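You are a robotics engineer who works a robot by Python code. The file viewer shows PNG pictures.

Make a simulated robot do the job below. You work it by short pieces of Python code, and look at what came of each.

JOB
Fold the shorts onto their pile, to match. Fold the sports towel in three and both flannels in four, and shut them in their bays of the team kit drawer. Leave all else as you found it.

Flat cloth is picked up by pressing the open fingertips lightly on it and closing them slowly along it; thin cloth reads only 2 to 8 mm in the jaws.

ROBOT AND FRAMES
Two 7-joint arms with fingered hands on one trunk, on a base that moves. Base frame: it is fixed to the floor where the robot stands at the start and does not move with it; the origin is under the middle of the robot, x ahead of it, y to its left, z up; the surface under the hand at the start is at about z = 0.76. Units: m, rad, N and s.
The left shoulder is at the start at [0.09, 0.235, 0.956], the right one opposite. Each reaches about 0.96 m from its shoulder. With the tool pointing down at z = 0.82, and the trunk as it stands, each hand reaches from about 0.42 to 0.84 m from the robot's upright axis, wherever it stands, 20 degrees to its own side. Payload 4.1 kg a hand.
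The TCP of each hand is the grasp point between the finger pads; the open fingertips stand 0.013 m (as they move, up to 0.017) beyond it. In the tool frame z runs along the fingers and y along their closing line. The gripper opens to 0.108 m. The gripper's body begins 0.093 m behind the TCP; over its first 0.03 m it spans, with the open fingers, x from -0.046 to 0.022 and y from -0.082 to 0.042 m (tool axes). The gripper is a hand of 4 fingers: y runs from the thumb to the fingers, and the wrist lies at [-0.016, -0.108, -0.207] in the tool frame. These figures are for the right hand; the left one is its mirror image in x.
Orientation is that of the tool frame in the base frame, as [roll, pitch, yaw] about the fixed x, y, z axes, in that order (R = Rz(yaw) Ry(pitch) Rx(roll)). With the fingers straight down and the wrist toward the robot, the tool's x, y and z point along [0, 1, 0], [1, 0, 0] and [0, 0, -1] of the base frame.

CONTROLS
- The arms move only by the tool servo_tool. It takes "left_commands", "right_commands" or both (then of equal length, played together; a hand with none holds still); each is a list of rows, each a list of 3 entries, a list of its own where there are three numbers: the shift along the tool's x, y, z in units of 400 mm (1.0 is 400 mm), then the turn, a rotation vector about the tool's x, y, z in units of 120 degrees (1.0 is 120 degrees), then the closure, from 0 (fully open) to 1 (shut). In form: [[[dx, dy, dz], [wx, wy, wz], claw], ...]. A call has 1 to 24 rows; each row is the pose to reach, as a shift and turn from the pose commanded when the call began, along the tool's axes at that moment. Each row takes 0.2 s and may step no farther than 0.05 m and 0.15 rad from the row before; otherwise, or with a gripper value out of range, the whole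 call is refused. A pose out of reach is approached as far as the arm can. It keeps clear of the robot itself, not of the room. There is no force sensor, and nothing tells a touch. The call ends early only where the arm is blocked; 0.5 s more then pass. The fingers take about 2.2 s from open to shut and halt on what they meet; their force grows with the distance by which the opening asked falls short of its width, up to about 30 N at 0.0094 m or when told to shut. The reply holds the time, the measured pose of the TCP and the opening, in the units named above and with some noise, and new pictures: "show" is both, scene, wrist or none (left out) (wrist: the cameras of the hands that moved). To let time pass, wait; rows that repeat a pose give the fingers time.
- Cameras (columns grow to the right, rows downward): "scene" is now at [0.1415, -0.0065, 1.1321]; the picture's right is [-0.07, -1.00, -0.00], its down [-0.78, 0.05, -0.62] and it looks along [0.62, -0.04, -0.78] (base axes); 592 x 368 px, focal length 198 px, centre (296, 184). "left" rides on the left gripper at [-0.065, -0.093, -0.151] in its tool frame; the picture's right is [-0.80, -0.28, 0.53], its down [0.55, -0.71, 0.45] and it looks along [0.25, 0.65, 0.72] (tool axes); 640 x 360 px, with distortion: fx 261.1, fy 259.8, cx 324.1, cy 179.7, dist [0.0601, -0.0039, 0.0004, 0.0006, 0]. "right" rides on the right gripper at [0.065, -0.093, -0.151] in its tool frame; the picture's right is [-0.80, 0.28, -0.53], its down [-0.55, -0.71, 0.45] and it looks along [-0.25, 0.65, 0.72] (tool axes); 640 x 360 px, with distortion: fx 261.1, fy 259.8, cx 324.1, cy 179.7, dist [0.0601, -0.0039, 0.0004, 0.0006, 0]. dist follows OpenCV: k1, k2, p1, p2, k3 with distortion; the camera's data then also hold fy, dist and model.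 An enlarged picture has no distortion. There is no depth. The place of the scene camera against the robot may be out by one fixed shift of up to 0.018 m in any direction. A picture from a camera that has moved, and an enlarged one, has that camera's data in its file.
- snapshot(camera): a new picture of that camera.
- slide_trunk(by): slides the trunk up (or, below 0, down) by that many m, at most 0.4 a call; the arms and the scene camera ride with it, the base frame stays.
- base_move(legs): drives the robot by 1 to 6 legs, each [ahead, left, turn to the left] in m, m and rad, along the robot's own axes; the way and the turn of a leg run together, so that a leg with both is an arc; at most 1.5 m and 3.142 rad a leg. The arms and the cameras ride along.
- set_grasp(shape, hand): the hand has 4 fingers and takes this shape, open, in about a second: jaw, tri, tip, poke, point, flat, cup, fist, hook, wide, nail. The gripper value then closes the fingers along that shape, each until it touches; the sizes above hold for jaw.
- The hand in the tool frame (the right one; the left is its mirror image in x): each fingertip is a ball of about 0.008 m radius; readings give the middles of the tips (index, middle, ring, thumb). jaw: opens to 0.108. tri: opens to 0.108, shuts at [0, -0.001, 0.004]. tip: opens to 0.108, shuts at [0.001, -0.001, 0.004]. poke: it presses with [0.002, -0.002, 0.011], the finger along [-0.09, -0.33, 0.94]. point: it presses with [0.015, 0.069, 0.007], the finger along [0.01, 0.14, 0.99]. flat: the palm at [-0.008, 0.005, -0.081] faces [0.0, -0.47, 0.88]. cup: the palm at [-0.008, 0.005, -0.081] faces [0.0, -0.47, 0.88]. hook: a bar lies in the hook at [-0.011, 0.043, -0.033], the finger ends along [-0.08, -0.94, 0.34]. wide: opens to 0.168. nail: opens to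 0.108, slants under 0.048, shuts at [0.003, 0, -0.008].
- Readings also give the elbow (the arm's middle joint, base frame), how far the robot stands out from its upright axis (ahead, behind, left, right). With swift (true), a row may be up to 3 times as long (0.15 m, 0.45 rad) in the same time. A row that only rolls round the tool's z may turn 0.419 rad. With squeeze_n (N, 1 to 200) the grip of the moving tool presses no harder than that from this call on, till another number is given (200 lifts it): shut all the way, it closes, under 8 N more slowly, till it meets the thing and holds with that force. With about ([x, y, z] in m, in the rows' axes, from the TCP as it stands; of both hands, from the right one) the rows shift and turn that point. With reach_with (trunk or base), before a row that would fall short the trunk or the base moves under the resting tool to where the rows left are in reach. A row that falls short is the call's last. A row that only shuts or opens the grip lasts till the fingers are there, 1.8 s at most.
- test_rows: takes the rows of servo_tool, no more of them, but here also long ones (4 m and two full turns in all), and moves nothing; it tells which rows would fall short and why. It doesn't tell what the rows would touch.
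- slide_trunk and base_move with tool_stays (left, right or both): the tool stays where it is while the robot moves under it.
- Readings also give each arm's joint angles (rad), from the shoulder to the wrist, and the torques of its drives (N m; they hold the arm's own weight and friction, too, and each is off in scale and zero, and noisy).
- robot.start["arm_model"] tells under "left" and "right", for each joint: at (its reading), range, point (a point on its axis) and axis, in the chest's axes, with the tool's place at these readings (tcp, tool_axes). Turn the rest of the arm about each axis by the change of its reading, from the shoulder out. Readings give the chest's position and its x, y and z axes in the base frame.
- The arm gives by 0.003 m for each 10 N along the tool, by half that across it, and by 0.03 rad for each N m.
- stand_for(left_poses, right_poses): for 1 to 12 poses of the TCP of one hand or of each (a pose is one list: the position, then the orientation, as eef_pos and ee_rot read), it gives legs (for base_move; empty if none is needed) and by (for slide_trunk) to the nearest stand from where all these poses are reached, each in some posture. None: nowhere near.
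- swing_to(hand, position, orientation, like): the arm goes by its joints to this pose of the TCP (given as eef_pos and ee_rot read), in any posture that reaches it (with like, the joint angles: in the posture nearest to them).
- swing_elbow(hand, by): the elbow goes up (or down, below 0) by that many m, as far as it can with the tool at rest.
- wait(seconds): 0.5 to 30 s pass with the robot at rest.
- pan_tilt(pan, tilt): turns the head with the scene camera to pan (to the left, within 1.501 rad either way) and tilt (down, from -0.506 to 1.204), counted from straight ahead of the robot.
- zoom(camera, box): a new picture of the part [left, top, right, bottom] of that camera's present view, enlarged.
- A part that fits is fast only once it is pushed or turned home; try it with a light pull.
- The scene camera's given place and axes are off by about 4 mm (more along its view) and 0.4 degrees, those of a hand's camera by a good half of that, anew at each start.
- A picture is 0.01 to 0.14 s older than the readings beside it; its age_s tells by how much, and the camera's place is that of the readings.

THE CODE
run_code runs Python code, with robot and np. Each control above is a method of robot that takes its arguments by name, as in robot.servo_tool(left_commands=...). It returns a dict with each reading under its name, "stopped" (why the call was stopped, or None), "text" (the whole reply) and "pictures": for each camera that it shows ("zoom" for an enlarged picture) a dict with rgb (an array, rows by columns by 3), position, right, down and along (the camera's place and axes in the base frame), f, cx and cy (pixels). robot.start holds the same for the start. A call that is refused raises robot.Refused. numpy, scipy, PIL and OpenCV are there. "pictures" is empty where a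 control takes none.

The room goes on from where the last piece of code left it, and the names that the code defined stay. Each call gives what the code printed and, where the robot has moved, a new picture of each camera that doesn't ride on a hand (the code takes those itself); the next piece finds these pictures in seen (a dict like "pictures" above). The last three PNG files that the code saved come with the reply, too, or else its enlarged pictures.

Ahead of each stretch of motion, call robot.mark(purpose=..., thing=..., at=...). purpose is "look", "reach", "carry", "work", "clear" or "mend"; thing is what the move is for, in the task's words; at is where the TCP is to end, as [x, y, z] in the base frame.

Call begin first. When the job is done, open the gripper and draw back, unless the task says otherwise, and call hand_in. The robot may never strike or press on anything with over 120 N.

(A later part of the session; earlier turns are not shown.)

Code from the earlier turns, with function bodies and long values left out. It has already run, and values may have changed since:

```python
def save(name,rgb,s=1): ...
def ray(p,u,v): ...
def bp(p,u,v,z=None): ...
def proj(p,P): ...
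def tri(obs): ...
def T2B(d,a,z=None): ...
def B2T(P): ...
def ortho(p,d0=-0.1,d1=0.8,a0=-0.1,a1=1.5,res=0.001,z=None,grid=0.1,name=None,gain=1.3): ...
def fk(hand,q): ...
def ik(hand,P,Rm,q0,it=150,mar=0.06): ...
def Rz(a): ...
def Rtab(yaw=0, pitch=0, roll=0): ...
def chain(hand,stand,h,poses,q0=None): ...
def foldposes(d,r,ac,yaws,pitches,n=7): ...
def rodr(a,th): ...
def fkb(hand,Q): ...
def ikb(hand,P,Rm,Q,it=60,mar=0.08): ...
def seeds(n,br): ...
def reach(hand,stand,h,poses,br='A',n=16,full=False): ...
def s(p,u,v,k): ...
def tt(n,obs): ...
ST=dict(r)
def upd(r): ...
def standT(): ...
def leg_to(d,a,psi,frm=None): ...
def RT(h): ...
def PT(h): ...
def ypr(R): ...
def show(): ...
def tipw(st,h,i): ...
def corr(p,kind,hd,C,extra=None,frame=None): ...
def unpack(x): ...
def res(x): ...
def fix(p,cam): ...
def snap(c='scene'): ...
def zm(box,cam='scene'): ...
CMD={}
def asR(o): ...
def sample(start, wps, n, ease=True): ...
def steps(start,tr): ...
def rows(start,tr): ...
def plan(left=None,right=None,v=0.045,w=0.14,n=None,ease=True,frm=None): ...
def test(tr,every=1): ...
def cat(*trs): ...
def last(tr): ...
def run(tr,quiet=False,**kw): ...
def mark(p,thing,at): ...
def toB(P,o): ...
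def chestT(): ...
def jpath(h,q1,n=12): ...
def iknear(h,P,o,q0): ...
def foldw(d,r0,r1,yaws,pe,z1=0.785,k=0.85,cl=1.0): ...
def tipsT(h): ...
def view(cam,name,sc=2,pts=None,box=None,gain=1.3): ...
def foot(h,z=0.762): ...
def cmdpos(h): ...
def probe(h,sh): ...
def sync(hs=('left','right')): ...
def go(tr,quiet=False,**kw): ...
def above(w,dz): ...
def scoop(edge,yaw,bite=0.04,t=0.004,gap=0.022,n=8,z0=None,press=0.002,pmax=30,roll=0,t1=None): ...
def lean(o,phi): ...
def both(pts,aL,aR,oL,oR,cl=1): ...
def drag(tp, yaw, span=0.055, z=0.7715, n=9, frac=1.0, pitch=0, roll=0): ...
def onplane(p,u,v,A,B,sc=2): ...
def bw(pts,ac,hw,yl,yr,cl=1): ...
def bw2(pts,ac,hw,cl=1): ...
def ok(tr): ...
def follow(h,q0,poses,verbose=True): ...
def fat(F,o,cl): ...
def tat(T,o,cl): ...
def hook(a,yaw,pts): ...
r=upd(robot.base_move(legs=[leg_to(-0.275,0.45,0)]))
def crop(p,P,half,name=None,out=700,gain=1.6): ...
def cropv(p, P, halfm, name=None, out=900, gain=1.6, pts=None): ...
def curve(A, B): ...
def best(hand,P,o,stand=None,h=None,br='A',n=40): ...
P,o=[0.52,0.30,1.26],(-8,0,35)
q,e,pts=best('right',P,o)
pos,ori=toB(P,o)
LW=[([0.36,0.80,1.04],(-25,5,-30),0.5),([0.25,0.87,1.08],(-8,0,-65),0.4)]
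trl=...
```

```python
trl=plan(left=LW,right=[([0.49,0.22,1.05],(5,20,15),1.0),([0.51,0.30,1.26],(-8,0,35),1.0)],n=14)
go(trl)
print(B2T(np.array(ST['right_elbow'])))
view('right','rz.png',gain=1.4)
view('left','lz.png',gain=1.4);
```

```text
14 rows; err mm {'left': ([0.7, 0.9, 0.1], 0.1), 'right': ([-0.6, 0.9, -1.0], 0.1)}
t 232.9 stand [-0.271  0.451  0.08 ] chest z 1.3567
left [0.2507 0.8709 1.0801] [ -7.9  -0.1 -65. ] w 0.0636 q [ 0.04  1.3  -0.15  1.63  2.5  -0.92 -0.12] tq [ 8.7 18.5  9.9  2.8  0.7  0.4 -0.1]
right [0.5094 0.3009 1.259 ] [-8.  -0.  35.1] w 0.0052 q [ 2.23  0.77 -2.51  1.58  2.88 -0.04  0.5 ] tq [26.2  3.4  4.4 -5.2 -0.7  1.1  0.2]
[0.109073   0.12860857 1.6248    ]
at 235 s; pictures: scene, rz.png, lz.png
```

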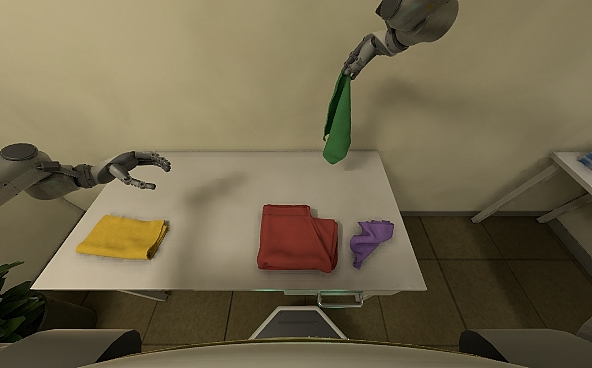

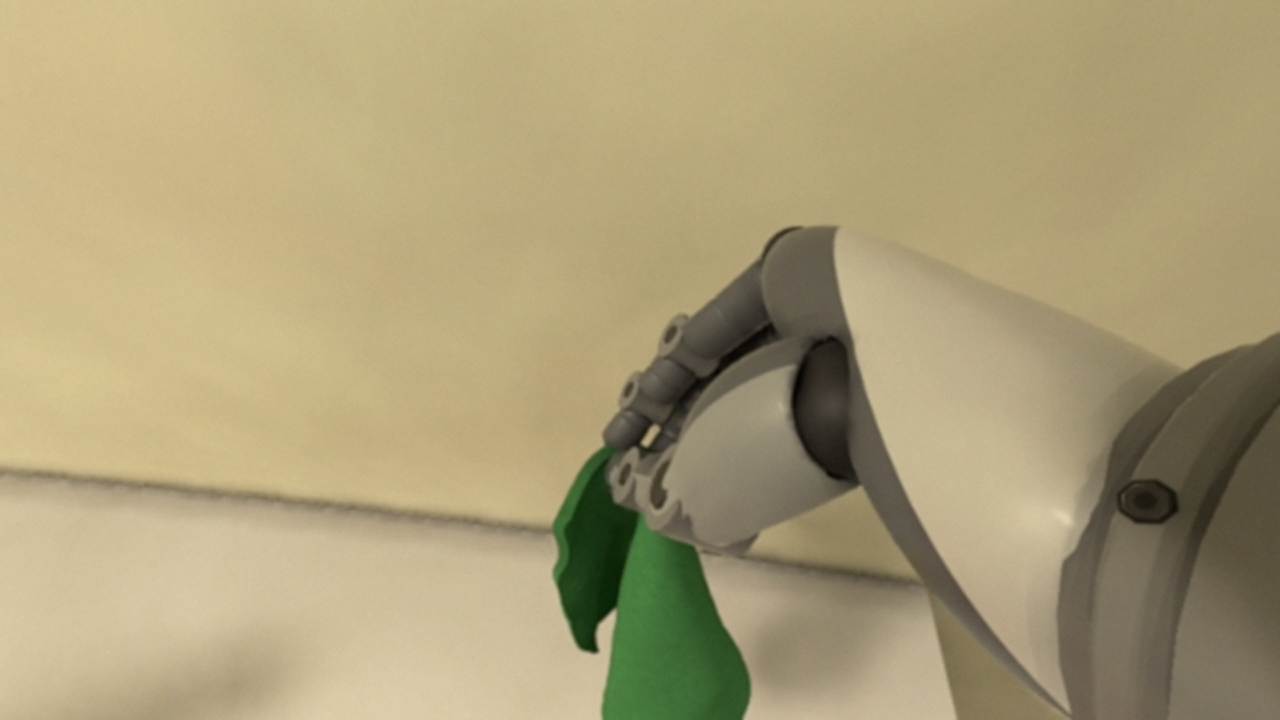

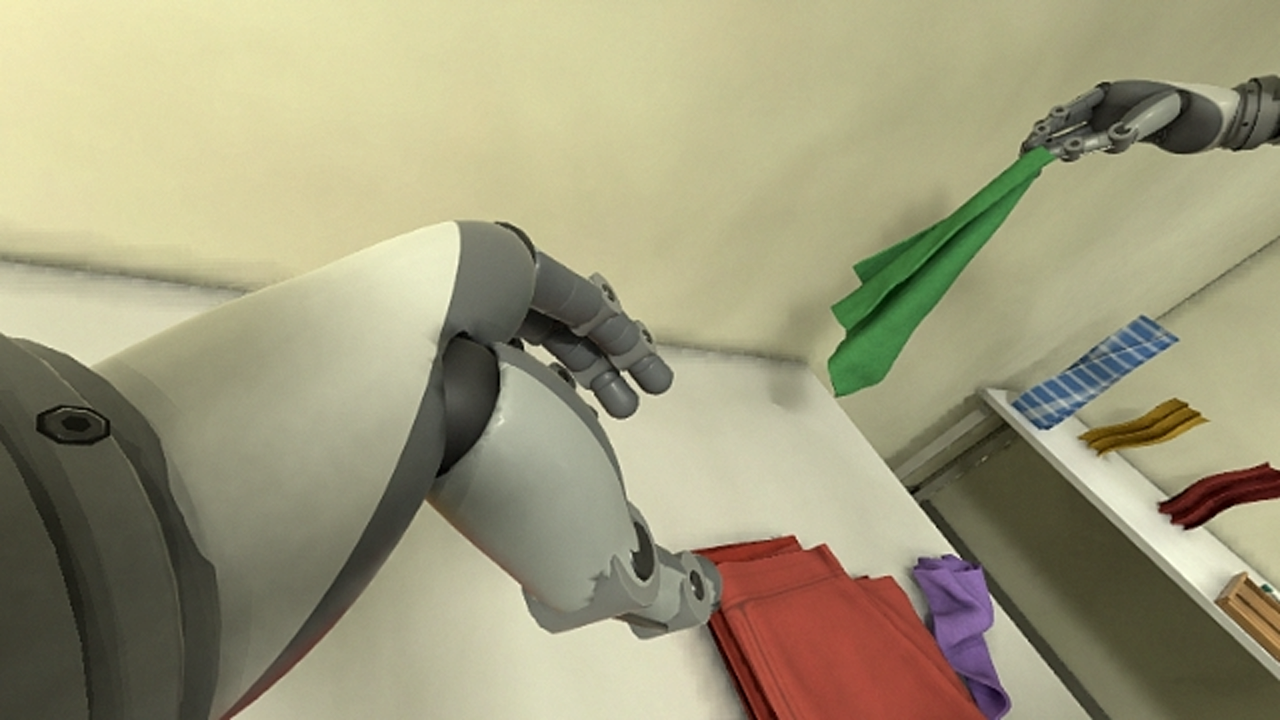

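```python
P,o=[0.28,0.62,1.31],(0,10,45)
q,e,pts=best('right',P,o);print(np.round(q,2),e,np.round(pts[3],2))
p,pp=jpath('right',q,9);print(np.round(p,2).tolist())
Zg2=view('scene','zg.png',box=[270,50,420,175],gain=1.6)
Lz=view('left','lz.png',box=[380,40,600,210],gain=1.4)
Rz=view('right','rz.png',box=[220,180,420,360],gain=1.6)
```

```text
[ 1.17  0.37 -0.95  2.18  0.42 -1.47  1.93] 7.176686702254985e-16 [0.18 0.17 1.24]
[[0.51, 0.3, 1.26], [0.43, 0.39, 1.18], [0.35, 0.45, 1.12], [0.29, 0.5, 1.09], [0.24, 0.55, 1.09], [0.22, 0.59, 1.1], [0.22, 0.63, 1.15], [0.25, 0.65, 1.22], [0.29, 0.62, 1.31]]
at 237 s; pictures: zg.png, lz.png, rz.png
```

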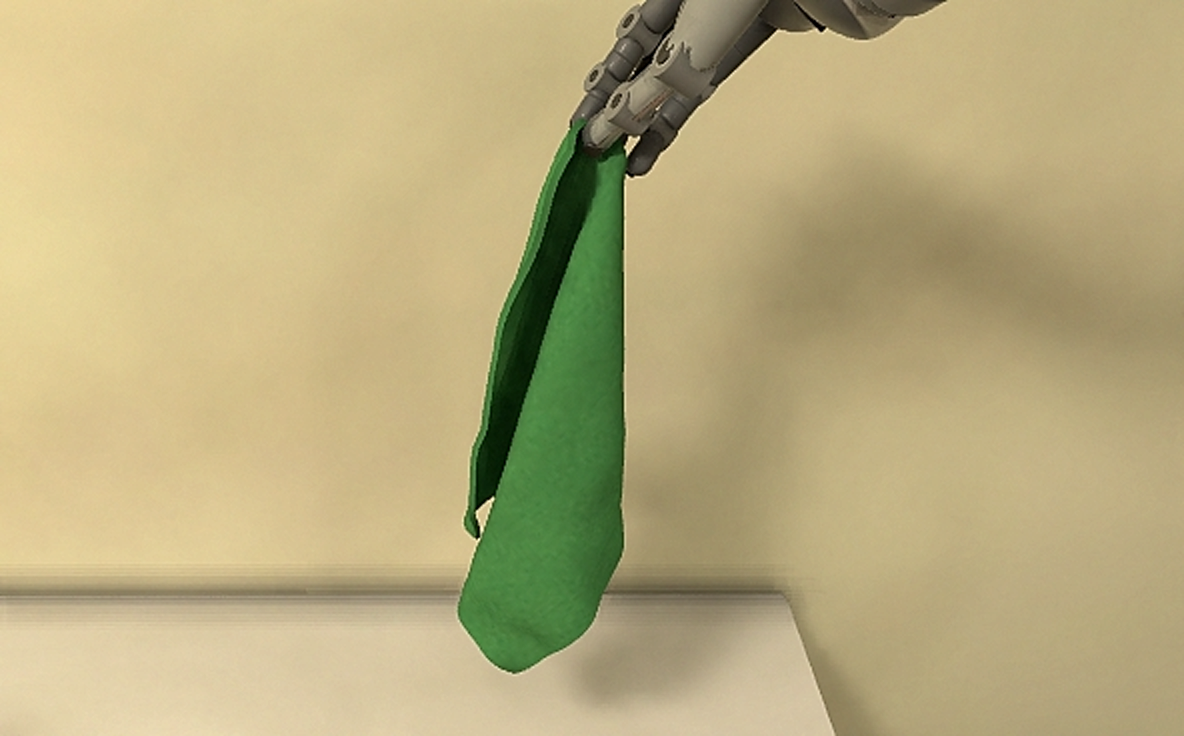

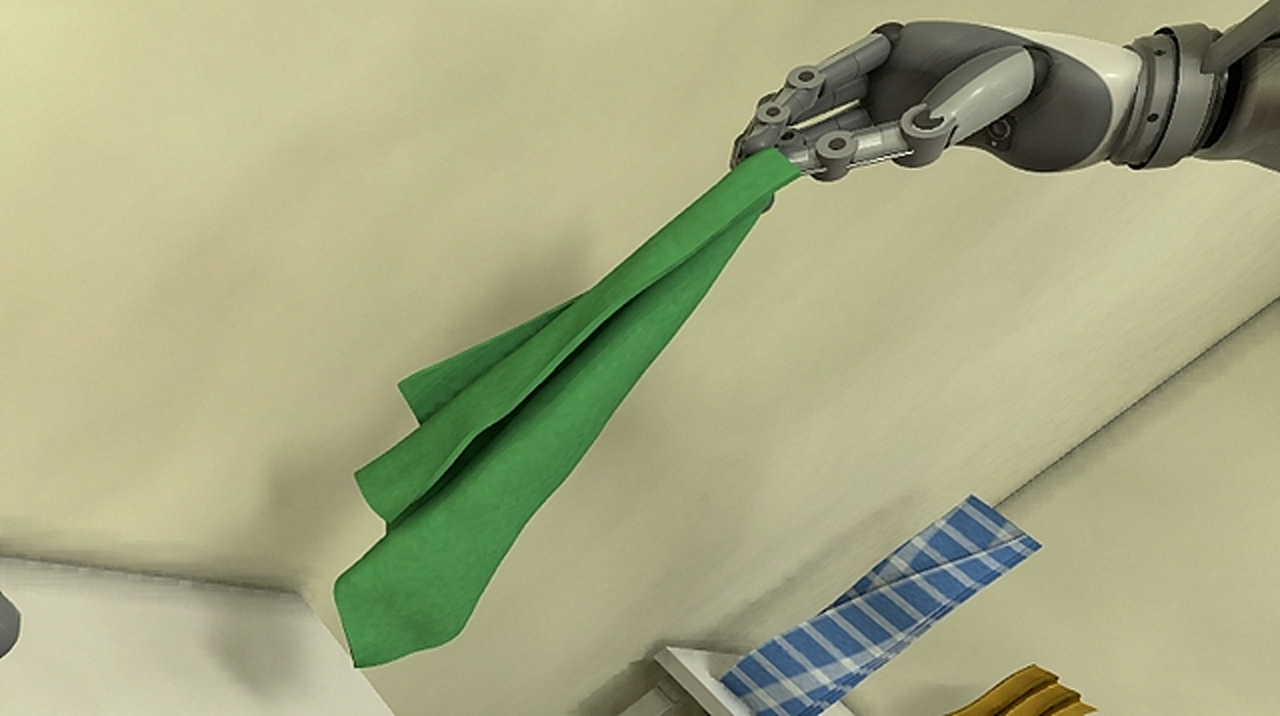

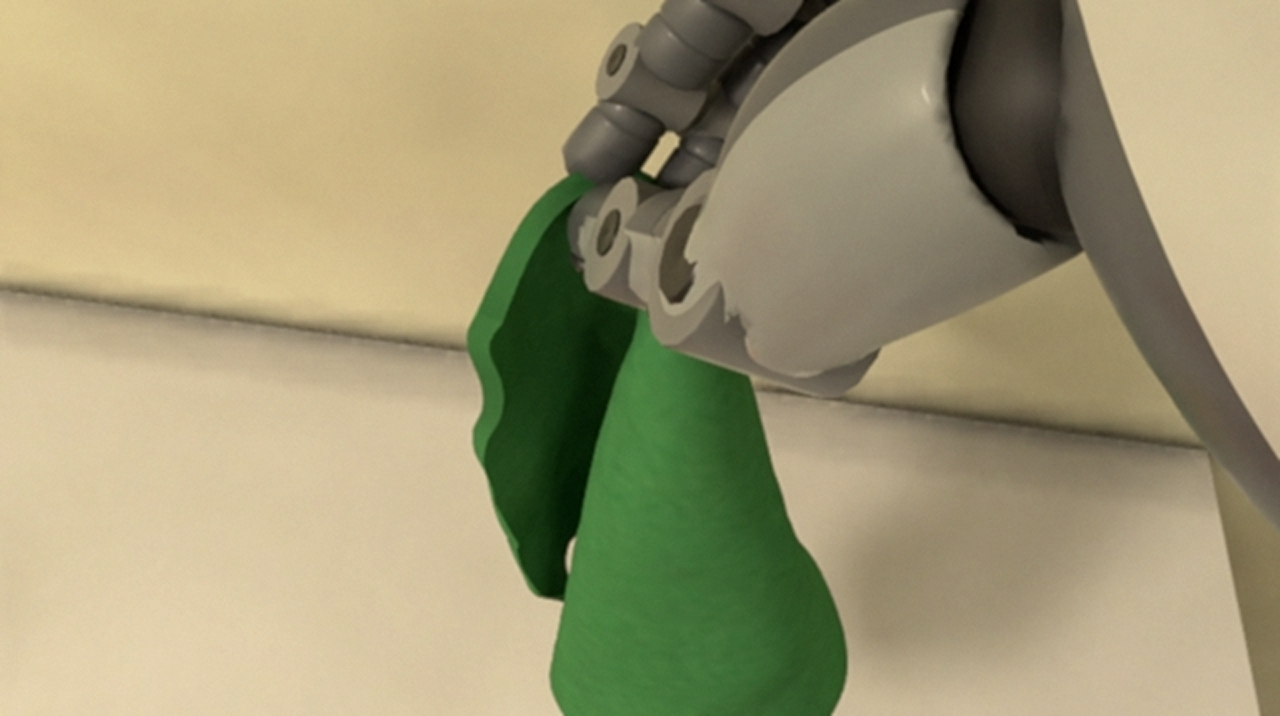

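```python
tt('P?',[s(Lz,388,525,2),s(Zg2,478,535,2),s(Rz,540,598,2)])
tt('P?2',[s(Lz,388,525,2),s(Zg2,468,520,2)])
tt('back',[s(Lz,356,474,2),s(Zg2,478,505,2)])
tt('bottom',[s(Lz,356,666,2),s(Zg2,515,671,2)])
eL=[s(Lz,*x,2) for x in [(800,172),(740,222),(660,285),(570,360),(475,432),(430,485),(388,525)]]
eS=[s(Zg2,*x,2) for x in [(580,125),(552,180),(535,240),(500,325),(485,420),(474,465),(468,520),(478,537)]]
E=curve(eL,eS)
for P,o in [([0.33,0.60,1.29],(-40,0,35)),([0.33,0.60,1.29],(-40,15,35)),([0.36,0.58,1.27],(-30,10,35))]:
    q,e,pts=best('right',P,o);print(P,o,np.round(q,2),round(e,4),'elbow',np.round(pts[3],2))
def Rzy(z,y):
    z=np.array(z,float);z/=np.linalg.norm(z);y=np.array(y,float);y-=z*(y@z);y/=np.linalg.norm(y);return np.array([np.cross(y,z),y,z]).T
def shake(hand,az,el,tw=0):
    # tool z toward azimuth az, el degrees below level; fingers on the hand's own outer side; tw turns the fingers upward
    a_,e_=np.radians(az),np.radians(el);z=np.array([np.cos(a_)*np.cos(e_),np.sin(a_)*np.cos(e_),-np.sin(e_)])
    sg=1 if hand=='left' else -1;y=sg*np.array([-np.sin(a_),np.cos(a_),0]);up=sg*np.cross(z,y)
    return Rzy(z,y*np.cos(np.radians(tw))+up*np.sin(np.radians(tw)))
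for az in (-20,-35,-50,-65):
    q,e,pts=best('left',[0.33,0.65,1.03],shake('left',az,20));print(az,np.round(q,2),round(e,4),'elbow',np.round(pts[3],2))
```

```text
P? [0.5073 0.3407 0.989 ] [[np.float64(-0.5), np.float64(-2.4)], [np.float64(-3.4), np.float64(-0.1)], [np.float64(6.4), np.float64(6.2)]]
P?2 [0.508  0.343  0.9931] [[np.float64(0.4), np.float64(-5.3)], [np.float64(0.2), np.float64(4.9)]]
back [0.5477 0.3328 0.988 ] [[np.float64(-0.3), np.float64(3.3)], [np.float64(-0.3), np.float64(-3.2)]]
bottom [0.4676 0.3013 0.8935] [[np.float64(-0.1), np.float64(0.6)], [np.float64(-0.0), np.float64(-0.6)]]
[0.4868 0.3218 1.2583] 0.5 8
[0.4864 0.3301 1.2256] 0.7 31
[0.4898 0.3379 1.1822] 0.3 51
[0.4932 0.3439 1.1267] 0.7 70
[0.5044 0.3444 1.0646] 0.2 92
[0.5004 0.3459 1.0247] 0.2 113
[0.5076 0.3356 0.9862] 0.9 140
Traceback (most recent call last):
  File "code104", line 9, in <module>
    q,e,pts=best('right',P,o);print(P,o,np.round(q,2),round(e,4),'elbow',np.round(pts[3],2))
            ~~~~^^^^^^^^^^^^^
  File "code98", line 4, in best
    Q,e,pts=reach(hand,stand,h,[(P,asR(o))],br,n=n,full=True);Q,e,pts=Q[0],e[0],pts[0]
                                   ~~~^^^
  File "code14", line 18, in asR
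    def asR(o): return o if isinstance(o,np.ndarray) and o.shape==(3,3) else Rtab(*o)
                                                                             ~~~~^^^^
  File "code6", line 7, in Rtab
    return Rz(np.radians(yaw))@RD@Rot.from_euler('x',-np.radians(pitch)).as_matrix()@Rot.from_euler('y',np.radians(roll)).as_matrix()
           ~~^^^^^^^^^^^^^^^^^
TypeError: 'dict' object is not callable
at 237 s; pictures: none, as the robot has not moved
```

```python
picR=Rz
def Rz(t): return np.array([[np.cos(t),-np.sin(t),0],[np.sin(t),np.cos(t),0],[0,0,1.]])
show()
for P,o in [([0.33,0.60,1.29],(-40,0,35)),([0.33,0.60,1.29],(-40,15,35)),([0.36,0.58,1.27],(-30,10,35))]:
    q,e,pts=best('right',P,o);print(P,o,np.round(q,2),round(e,4),'elbow',np.round(pts[3],2))
def Rzy(z,y):
    z=np.array(z,float);z/=np.linalg.norm(z);y=np.array(y,float);y-=z*(y@z);y/=np.linalg.norm(y);return np.array([np.cross(y,z),y,z]).T
def shake(hand,az,el,tw=0):
    # tool z toward azimuth az, el degrees below level; fingers on the hand's own outer side; tw turns the fingers upward
    a_,e_=np.radians(az),np.radians(el);z=np.array([np.cos(a_)*np.cos(e_),np.sin(a_)*np.cos(e_),-np.sin(e_)])
    sg=1 if hand=='left' else -1;y=sg*np.array([-np.sin(a_),np.cos(a_),0]);up=sg*np.cross(z,y)
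    return Rzy(z,y*np.cos(np.radians(tw))+up*np.sin(np.radians(tw)))
for az in (-20,-35,-50,-65):
    q,e,pts=best('left',[0.33,0.65,1.03],shake('left',az,20));print(az,np.round(q,2),round(e,4),'elbow',np.round(pts[3],2))
```

```text
t 232.9 stand [-0.271  0.451  0.08 ] chest z 1.3567
left [0.2507 0.8709 1.0801] [ -7.9  -0.1 -65. ] w 0.0636 q [ 0.04  1.3  -0.15  1.63  2.5  -0.92 -0.12] tq [ 8.7 18.5  9.9  2.8  0.7  0.4 -0.1]
right [0.5094 0.3009 1.259 ] [-8.  -0.  35.1] w 0.0052 q [ 2.23  0.77 -2.51  1.58  2.88 -0.04  0.5 ] tq [26.2  3.4  4.4 -5.2 -0.7  1.1  0.2]
[0.33, 0.6, 1.29] (-40, 0, 35) [ 1.77  0.43 -1.41  1.98  0.94 -1.7   2.82] 0.0 elbow [0.19 0.23 1.46]
[0.33, 0.6, 1.29] (-40, 15, 35) [ 1.75  0.34 -1.47  1.97  0.74 -1.89  2.75] 0.0 elbow [0.19 0.26 1.45]
[0.36, 0.58, 1.27] (-30, 10, 35) [ 1.39  0.37 -1.19  1.96  0.45 -1.81  2.32] 0.0 elbow [0.2  0.2  1.32]
-20 [-0.05  0.09 -0.42  1.92 -0.9  -0.93  2.32] 0.0 elbow [-0.19  0.71  0.97]
-35 [-0.09  0.11 -0.32  2.01 -0.51 -0.72  1.93] 0.0 elbow [-0.21  0.72  0.97]
-50 [-0.06  0.32 -0.32  2.05 -0.08 -0.63  1.73] 0.0 elbow [-0.2   0.8   0.99]
-65 [ 0.01  0.57 -0.36  2.04  0.37 -0.51  1.53] 0.0 elbow [-0.17  0.89  1.03]
at 237 s; pictures: none, as the robot has not moved
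```

```python
for P in ([0.38,0.48,1.25],):
  for yaw in (-30,-40):
    for pitch in (-15,0,20):
      for roll in (35,55,70):
        q,e,pts=best('right',P,(yaw,pitch,roll),n=16);print(yaw,pitch,roll,np.round(q,2),round(e,3),'elbow z',np.round(pts[3][2],2))
for az in (-35,-50):
    q,e,pts=best('left',[0.40,0.52,0.99],shake('left',az,20));print(az,np.round(q,2),round(e,4),'elbow',np.round(pts[3],2))
```

```text
-30 -15 35 [ 1.41  0.75 -1.17  2.03  0.96 -1.42  2.4 ] 0.0 elbow z 1.37
-30 -15 55 [ 0.92  0.49 -0.74  2.12  0.45 -1.55  2.27] 0.0 elbow z 1.18
-30 -15 70 [ 0.67  0.25 -0.58  2.13  0.14 -1.43  2.13] 0.0 elbow z 1.08
-30 0 35 [ 1.3   0.65 -1.13  2.09  0.63 -1.63  2.31] 0.0 elbow z 1.32
-30 0 55 [ 0.81  0.33 -0.71  2.11  0.1  -1.56  1.99] 0.0 elbow z 1.13
-30 0 70 [ 0.61  0.23 -0.63  2.11 -0.08 -1.28  1.99] 0.0 elbow z 1.07
-30 20 35 [ 0.82  0.11 -0.71  1.99 -0.27 -1.76  1.48] 0.0 elbow z 1.11
-30 20 55 [ 0.7   0.27 -0.76  2.08 -0.27 -1.39  1.77] 0.0 elbow z 1.09
-30 20 70 [ 0.53  0.23 -0.68  2.05 -0.36 -1.02  1.84] 0.0 elbow z 1.05
-40 -15 35 [ 1.35  0.66 -1.09  2.03  0.89 -1.63  2.53] 0.0 elbow z 1.34
-40 -15 55 [ 0.87  0.3  -0.69  2.09  0.23 -1.76  2.26] 0.0 elbow z 1.14
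-40 -15 70 [ 0.64  0.09 -0.57  2.09 -0.12 -1.54  2.13] 0.0 elbow z 1.07
-40 0 35 [ 1.4   0.63 -1.23  2.07  0.67 -1.73  2.54] 0.0 elbow z 1.35
-40 0 55 [ 0.71  0.01 -0.57  2.03 -0.24 -1.68  1.77] 0.0 elbow z 1.08
-40 0 70 [ 0.67  0.25 -0.76  2.08 -0.26 -1.43  2.19] 0.0 elbow z 1.08
-40 20 35 [ 0.79 -0.07 -0.65  1.87 -0.52 -1.8   1.42] 0.0 elbow z 1.1
-40 20 55 [ 0.76  0.25 -0.86  2.03 -0.4  -1.57  1.91] 0.0 elbow z 1.1
-40 20 70 [ 0.56  0.18 -0.74  2.   -0.57 -1.18  1.96] 0.0 elbow z 1.05
-35 [ 0.15  0.06 -0.54  1.59 -0.88 -0.76  2.43] 0.0 elbow [-0.12  0.7   0.98]
-50 [ 0.14  0.11 -0.47  1.67 -0.47 -0.55  2.01] 0.0 elbow [-0.12  0.72  0.98]
at 237 s; pictures: none, as the robot has not moved
```

```python
r=robot.swing_elbow(hand='right',by=-0.32);upd(r);print(r['stopped']);sync();show()
mark('reach','green flannel, second corner',[0.40,0.53,1.0])
tr=plan(right=[([0.39,0.49,1.25],(-35,0,50),1.0)],left=[([0.325,0.615,1.025],shake('left',-52,20),0.55)],n=14)
go(tr)
print(B2T(np.array(ST['right_elbow'])),B2T(np.array(ST['left_elbow'])))
Zg2=view('scene','zg.png',box=[200,60,400,200],gain=1.5)
Lz=view('left','lz.png',gain=1.4)
Rp=view('right','rz.png',gain=1.5)
```

```text
None
t 237.6 stand [-0.271  0.451  0.08 ] chest z 1.3567
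left [0.2508 0.8712 1.08  ] [ -7.8  -0.1 -65.1] w 0.0636 q [ 0.04  1.3  -0.15  1.63  2.5  -0.92 -0.12] tq [ 8.9 19.3 10.   2.4  0.7  0.4 -0.1]
right [0.5095 0.301  1.2592] [-8.1 -0.  35.1] w 0.0052 q [ 2.23  0.77 -2.51  1.58  2.88 -0.04  0.5 ] tq [26.2  3.4  4.6 -5.7 -0.7  1.   0.2]
14 of 14 right hand would fall short: row 4, 5, 6, 7, 8, 9, 10, 11, 12, 13, 14 (row 4: joint 3, 5 at its end (1 is at the shoulder); short by 0.02 m and 0.07 rad; another posture of the arm reaches the last pose; with reach_with the robot looks for a place from which the rows are in reach)
left fingertips at the last pose, as now bent (base frame): [[0.913, 0.164, 1.032], [0.91, 0.17, 1.015], [0.908, 0.18, 0.999], [0.835, 0.147, 1.02]]
right fingertips at the last pose, as now bent (base frame): [[0.899, 0.016, 1.255], [0.889, 0.009, 1.24], [0.875, 0.005, 1.229], [0.886, 0.023, 1.251]]
Traceback (most recent call last):
  File "code107", line 4, in <module>
    go(tr)
    ~~^^^^
  File "code25", line 7, in go
    print(len(idx),'of',n,r['text']);raise RuntimeError('not run')
                                     ^^^^^^^^^^^^^^^^^^^^^^^^^^^^^
RuntimeError: not run
at 238 s; pictures: scene
```

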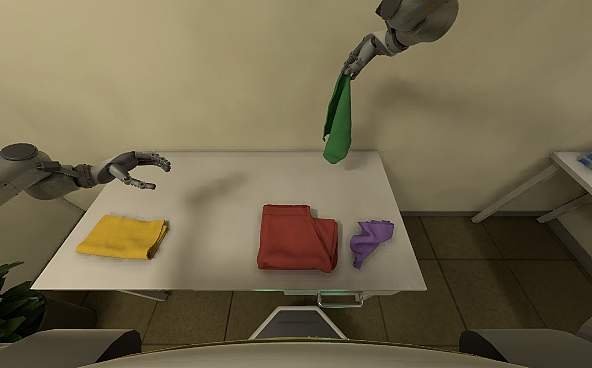

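```python
for P,o in [([0.51,0.30,1.26],(-8,0,35)),([0.50,0.33,1.30],(-20,0,45)),([0.46,0.40,1.30],(-30,0,50)),([0.39,0.49,1.29],(-35,0,50))]:
    Q,e,pts=reach('right',standT(),ST['chest position'][2]-0.9431,[(P,asR(o))],'A',n=60,full=True);Q,e,pts=Q[0],e[0],pts[0]
    ok_=np.where(e<0.002)[0];ok_=ok_[np.argsort(pts[ok_,3,2])]
    print(P,o)
    for i in ok_[np.linspace(0,len(ok_)-1,5).astype(int)]:
        p,pp=jpath('right',Q[i],15);print('  ',np.round(Q[i],2),'elbow z %.2f'%pts[i,3,2],'min z %.3f'%p[:,2].min(),'at',np.round(p[np.argmin(p[:,2]),:2],2))
```

```text
[0.51, 0.3, 1.26] (-8, 0, 35)
   [ 0.97  0.22  0.07  1.58  0.49 -1.66  0.74] elbow z 1.18 min z 1.197 at [0.4  0.52]
   [ 0.97  0.62 -0.39  1.64  0.87 -1.37  1.1 ] elbow z 1.23 min z 1.182 at [0.38 0.51]
   [ 1.03  0.76 -0.57  1.66  0.97 -1.23  1.21] elbow z 1.26 min z 1.182 at [0.4  0.48]
   [ 1.09  0.86 -0.72  1.67  1.04 -1.12  1.28] elbow z 1.29 min z 1.185 at [0.42 0.45]
   [ 1.96  1.01 -2.2   1.69  1.19 -0.2   1.88] elbow z 1.55 min z 1.247 at [0.51 0.3 ]
[0.5, 0.33, 1.3] (-20, 0, 45)
   [ 0.95  0.13  0.06  1.72  0.34 -1.65  1.02] elbow z 1.16 min z 1.183 at [0.34 0.58]
   [ 0.94  0.5  -0.3   1.77  0.63 -1.45  1.38] elbow z 1.20 min z 1.171 at [0.37 0.51]
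   [ 1.03  0.78 -0.63  1.81  0.79 -1.21  1.64] elbow z 1.27 min z 1.173 at [0.39 0.48]
   [ 1.16  0.94 -0.89  1.82  0.86 -1.04  1.8 ] elbow z 1.33 min z 1.180 at [0.41 0.45]
   [ 1.71  1.11 -1.76  1.83  0.83 -0.55  2.29] elbow z 1.49 min z 1.223 at [0.47 0.34]
[0.46, 0.4, 1.3] (-30, 0, 50)
   [ 0.88 -0.03 -0.09  1.87  0.04 -1.66  1.26] elbow z 1.13 min z 1.139 at [0.31 0.58]
   [ 0.9   0.35 -0.42  1.93  0.31 -1.57  1.68] elbow z 1.16 min z 1.127 at [0.32 0.54]
   [ 1.01  0.62 -0.68  1.97  0.47 -1.43  1.98] elbow z 1.23 min z 1.131 at [0.33 0.51]
   [ 1.14  0.8  -0.93  1.99  0.55 -1.28  2.2 ] elbow z 1.30 min z 1.140 at [0.36 0.46]
   [ 1.85  1.01 -1.93  1.99  0.51 -0.79  2.9 ] elbow z 1.52 min z 1.200 at [0.45 0.35]
[0.39, 0.49, 1.29] (-35, 0, 50)
   [ 0.8  -0.26 -0.29  1.94 -0.3  -1.74  1.36] elbow z 1.11 min z 1.082 at [0.24 0.62]
   [ 0.92  0.18 -0.62  2.03  0.07 -1.79  1.89] elbow z 1.15 min z 1.076 at [0.26 0.56]
   [ 1.02  0.37 -0.78  2.06  0.22 -1.74  2.12] elbow z 1.20 min z 1.082 at [0.28 0.52]
   [ 1.22  0.61 -1.06  2.11  0.41 -1.61  2.45] elbow z 1.29 min z 1.098 at [0.31 0.48]
   [ 1.67  0.81 -1.6   2.15  0.56 -1.31  2.91] elbow z 1.46 min z 1.141 at [0.36 0.41]
at 238 s; pictures: none, as the robot has not moved
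```

```python
mark('carry','green flannel',[0.39,0.49,1.25])
P,o=[0.50,0.32,1.27],(-12,0,38)
q,e=iknear('right',P,o,[1.3,0.98,-1.2,1.72,1.05,-0.85,1.6]);print(np.round(q,2),e)
p,pp=jpath('right',q,9);print(np.round(p,2).tolist())
pos,ori=toB(P,o)
r=robot.swing_to(hand='right',position=pos,orientation=ori,like=[float(x) for x in q]);upd(r);print(r['stopped']);sync()
show()
```

```text
[ 1.31  1.05 -1.15  1.79  1.04 -0.85  1.66] 2.2219138485922517e-16
[[0.51, 0.3, 1.26], [0.48, 0.35, 1.22], [0.45, 0.38, 1.2], [0.44, 0.4, 1.19], [0.43, 0.41, 1.19], [0.44, 0.41, 1.2], [0.45, 0.39, 1.21], [0.48, 0.36, 1.24], [0.5, 0.32, 1.27]]
Traceback (most recent call last):
  File "code109", line 6, in <module>
    r=robot.swing_to(hand='right',position=pos,orientation=ori,like=[float(x) for x in q]);upd(r);print(r['stopped']);sync()
Refused: it found no way there; nothing moved
at 238 s; pictures: scene
```

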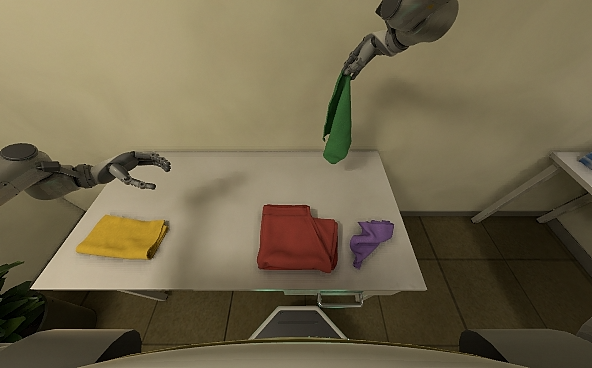

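```python
P,o=[0.50,0.32,1.27],(-12,0,38)
for q0 in ([1.62,1.1,-1.7,1.75,1.1,-0.5,1.85],[1.96,1.01,-2.2,1.69,1.19,-0.2,1.88],[2.1,0.9,-2.35,1.69,1.6,-0.15,1.7]):
    q,e=iknear('right',P,o,q0);print(np.round(q,2),e)
    p,pp=jpath('right',q,9);print('min z',p[:,2].min())
    pos,ori=toB(P,o)
    try:
        r=robot.swing_to(hand='right',position=pos,orientation=ori,like=[float(x) for x in q]);upd(r);print(r['stopped']);sync();break
    except robot.Refused as ex_: print('refused',ex_)
show()
```

```text
[ 1.66  1.11 -1.68  1.8   1.05 -0.55  1.89] 4.651883228633077e-16
min z 1.2147540456844617
refused it found no way there; nothing moved
[ 1.87  1.08 -2.02  1.78  0.96 -0.36  2.11] 5.022816975348198e-16
min z 1.2351287047107986
refused it found no way there; nothing moved
[ 1.9   1.07 -2.07  1.78  0.93 -0.33  2.15] 4.35659443072247e-16
min z 1.2388819285598314
refused it found no way there; nothing moved
t 237.6 stand [-0.271  0.451  0.08 ] chest z 1.3567
left [0.2508 0.8712 1.08  ] [ -7.8  -0.1 -65.1] w 0.0636 q [ 0.04  1.3  -0.15  1.63  2.5  -0.92 -0.12] tq [ 8.9 19.3 10.   2.4  0.7  0.4 -0.1]
right [0.5095 0.301  1.2592] [-8.1 -0.  35.1] w 0.0052 q [ 2.23  0.77 -2.51  1.58  2.88 -0.04  0.5 ] tq [26.2  3.4  4.6 -5.7 -0.7  1.   0.2]
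at 238 s; pictures: scene
```

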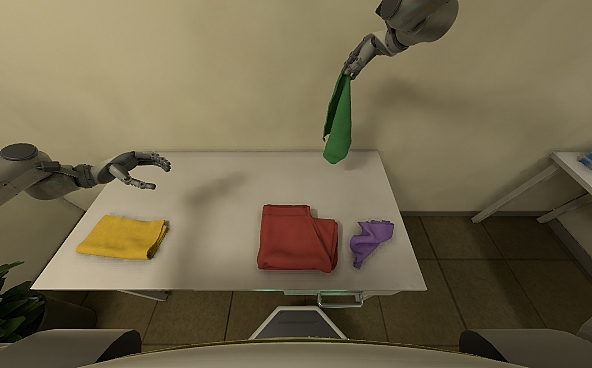

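```python
from scipy.optimize import least_squares
def jrows(h,q1,Pend,n=16,lead=0.6,claw=1.0,q0=None,via=None):
    c,Rc=chestT();q0=np.array(ST[h+'_joint angles'] if q0 is None else q0,float);P0=CMD[h][0];out=[];qs=[]
    for k in range(1,n+1):
        u=k/n;u=u*u*(3-2*u)*0.6+u*0.4
        qr=q0+(q1-q0)*u;qr[5]=q0[5]+(q1[5]-q0[5])*u**lead
        Pt=P0+(np.array(Pend)-P0)*u
        def f(x):
            p,R,_,_=fkb(h,np.r_[x,qr[4:]][None]);return np.r_[(Rc@p[0]+c-Pt)*100,(x-qr[:4])*0.5]
        x=least_squares(f,qr[:4]).x;qq=np.r_[x,qr[4:]];p,R,_,_=fkb(h,qq[None]);out.append((Pt,Rc@R[0],claw));qs.append(qq)
    return out,np.array(qs)
def ypr(R):
    y=R[:,1];yaw=np.degrees(np.arctan2(y[1],y[0]));pit=np.degrees(np.arcsin(y[2]));M=Rtab(yaw,pit,0).T@R
    return np.round([yaw,pit,np.degrees(np.arctan2(M[0,2],M[2,2]))],0)
Pend=[0.39,0.49,1.26];oe=(-35,0,50)
for q0 in ([1.67,0.81,-1.6,2.15,0.56,-1.31,2.8],[1.22,0.61,-1.06,2.11,0.41,-1.61,2.45]):
    q1,e=iknear('right',Pend,oe,q0)
    rws,qs=jrows('right',q1,Pend,n=18)
    rws[-1]=(np.array(Pend),asR(oe),1.0)
    print(np.round(q1,2),steps(CMD['right'],rws));print([ypr(x[1]).tolist() for x in rws[::2]])
    test({'right':rws})
```

```text
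[ 1.6   0.79 -1.6   2.16  0.48 -1.34  2.92] (np.float64(0.01619878256387548), 0.1092313116335863)
[[-7.0, -5.0, 33.0], [-6.0, -12.0, 30.0], [-9.0, -18.0, 25.0], [-14.0, -19.0, 18.0], [-19.0, -14.0, 14.0], [-23.0, -7.0, 16.0], [-26.0, -1.0, 24.0], [-31.0, 2.0, 36.0], [-34.0, 1.0, 46.0]]
18 of 18 rows: every row is in reach
right fingertips at the last pose, as now bent (base frame): [[0.899, 0.016, 1.265], [0.889, 0.009, 1.25], [0.875, 0.005, 1.239], [0.886, 0.023, 1.261]]
[ 1.17  0.61 -1.09  2.12  0.34 -1.59  2.47] (np.float64(0.01619878256387548), 0.13125880705026094)
[[-6.0, -5.0, 33.0], [-4.0, -13.0, 29.0], [-4.0, -19.0, 23.0], [-7.0, -20.0, 16.0], [-10.0, -15.0, 11.0], [-13.0, -6.0, 13.0], [-18.0, 1.0, 22.0], [-26.0, 3.0, 35.0], [-33.0, 1.0, 46.0]]
18 of 18 rows: every row is in reach
right fingertips at the last pose, as now bent (base frame): [[0.899, 0.016, 1.265], [0.889, 0.009, 1.25], [0.875, 0.005, 1.239], [0.886, 0.023, 1.261]]
at 238 s; pictures: scene
```

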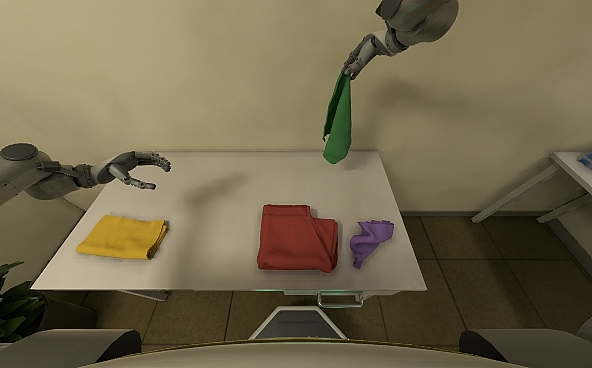

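```python
tr=plan(left=[([0.325,0.615,1.035],shake('left',-52,20),0.55)],n=18);tr['right']=rws
go(tr)
print(B2T(np.array(ST['right_elbow'])),B2T(np.array(ST['left_elbow'])))
Zg2=view('scene','zg.png',box=[200,60,400,200],gain=1.5)
Lz=view('left','lz.png',gain=1.4)
Rp=view('right','rz.png',gain=1.5)
```

```text
18 rows; err mm {'left': ([0.3, 0.2, -0.6], 0.1), 'right': ([1.1, -1.1, -0.1], 0.3)}
t 242.5 stand [-0.271  0.451  0.08 ] chest z 1.3555
left [0.3253 0.6152 1.0344] [ 38.  -0. -70.] w 0.0496 q [ 0.63  1.09 -1.1   2.21  2.82  0.97 -0.23] tq [12.9 10.7  8.1  5.1 -0.7  0.1 -0.2]
right [0.3911 0.4889 1.2599] [-35.   0.  50.] w 0.0048 q [ 1.71  0.8  -1.71  2.17  0.51 -1.29  3.  ] tq [23.7  6.4  8.6 -0.1 -1.5 -0.5  0.1]
[0.16862104 0.085994   1.4685    ] [-0.00643743  0.99475513  1.2195    ]
at 245 s; pictures: scene, zg.png, lz.png, rz.png
```

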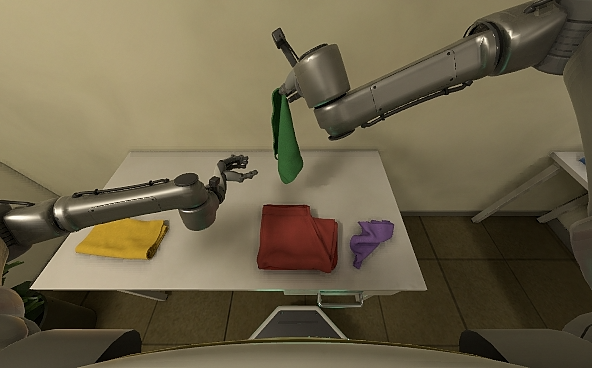

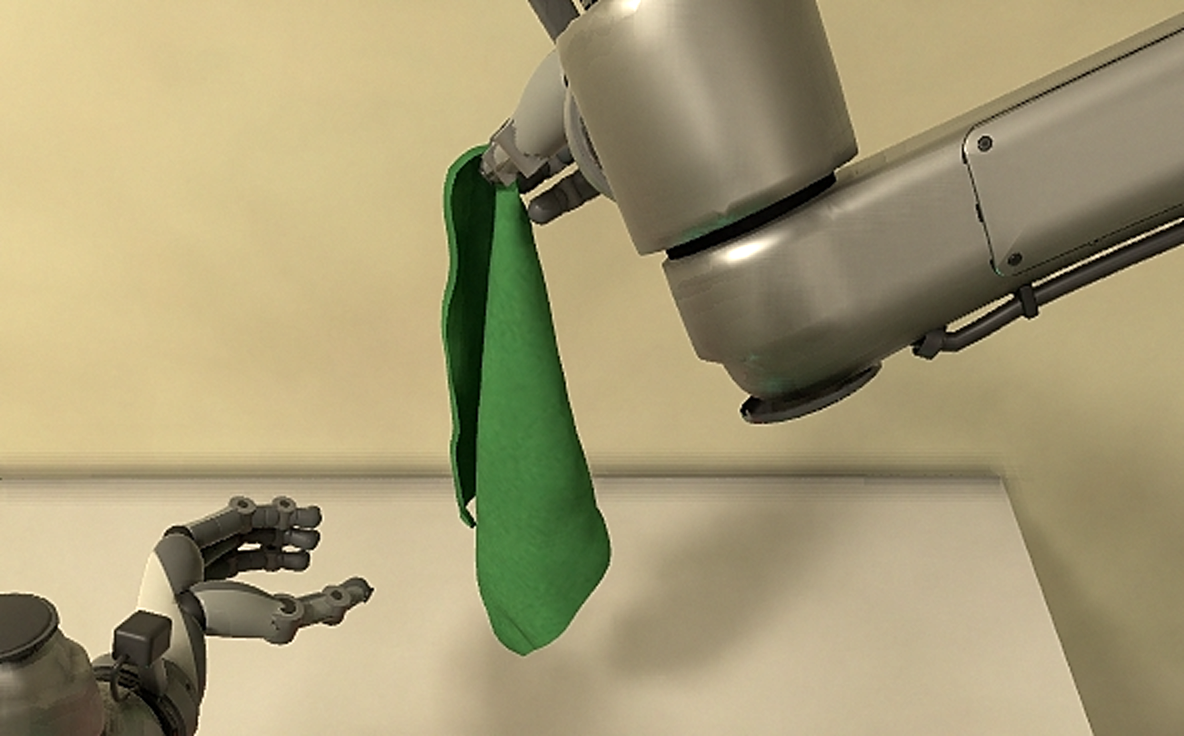

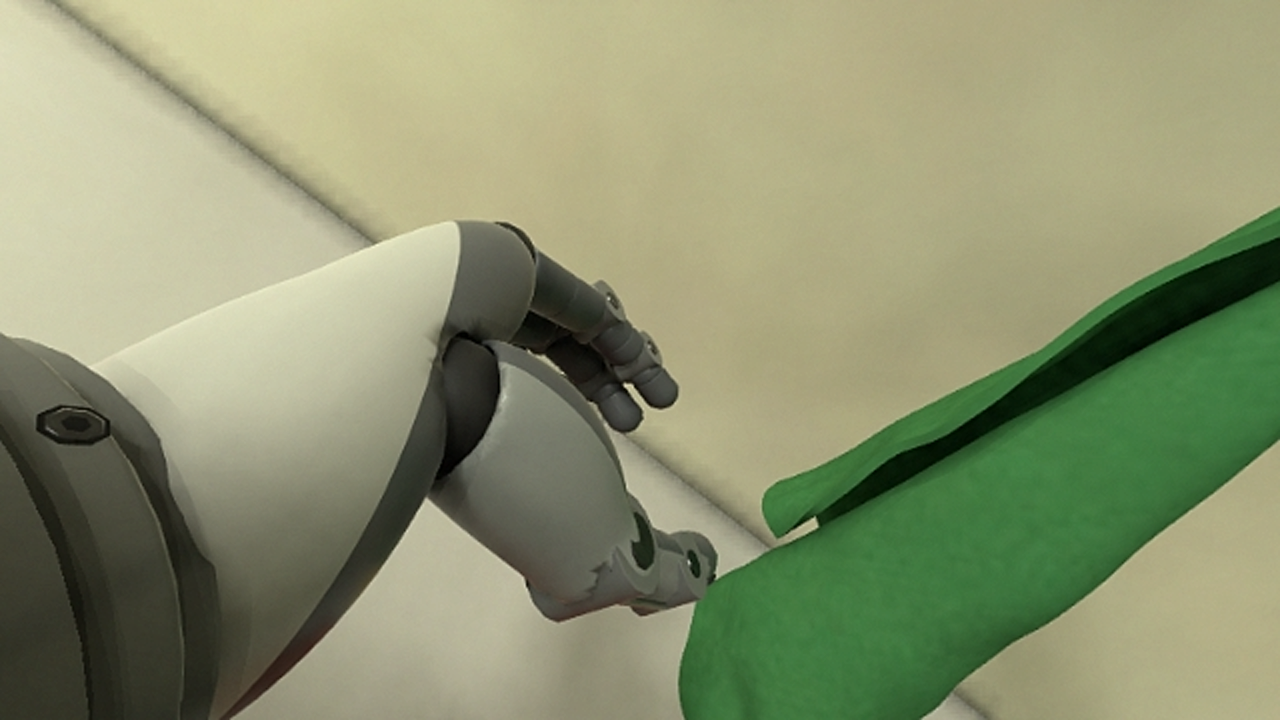

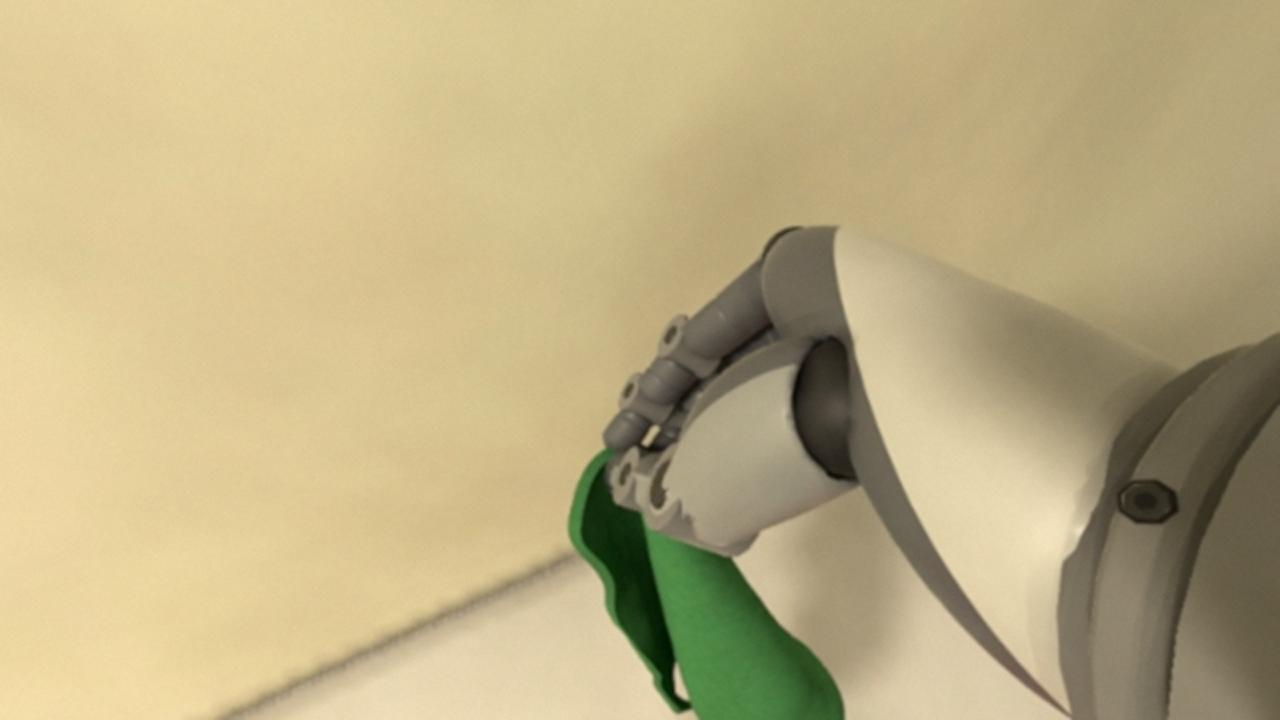

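```python
Lz=view('left','lz.png',box=[340,170,540,320],gain=1.5)
Zg2=view('scene','zg.png',box=[245,125,325,190],gain=1.6)
Rp=view('right','rz.png',box=[280,270,440,360],gain=1.7)
```

```text
at 245 s; pictures: lz.png, zg.png, rz.png
```

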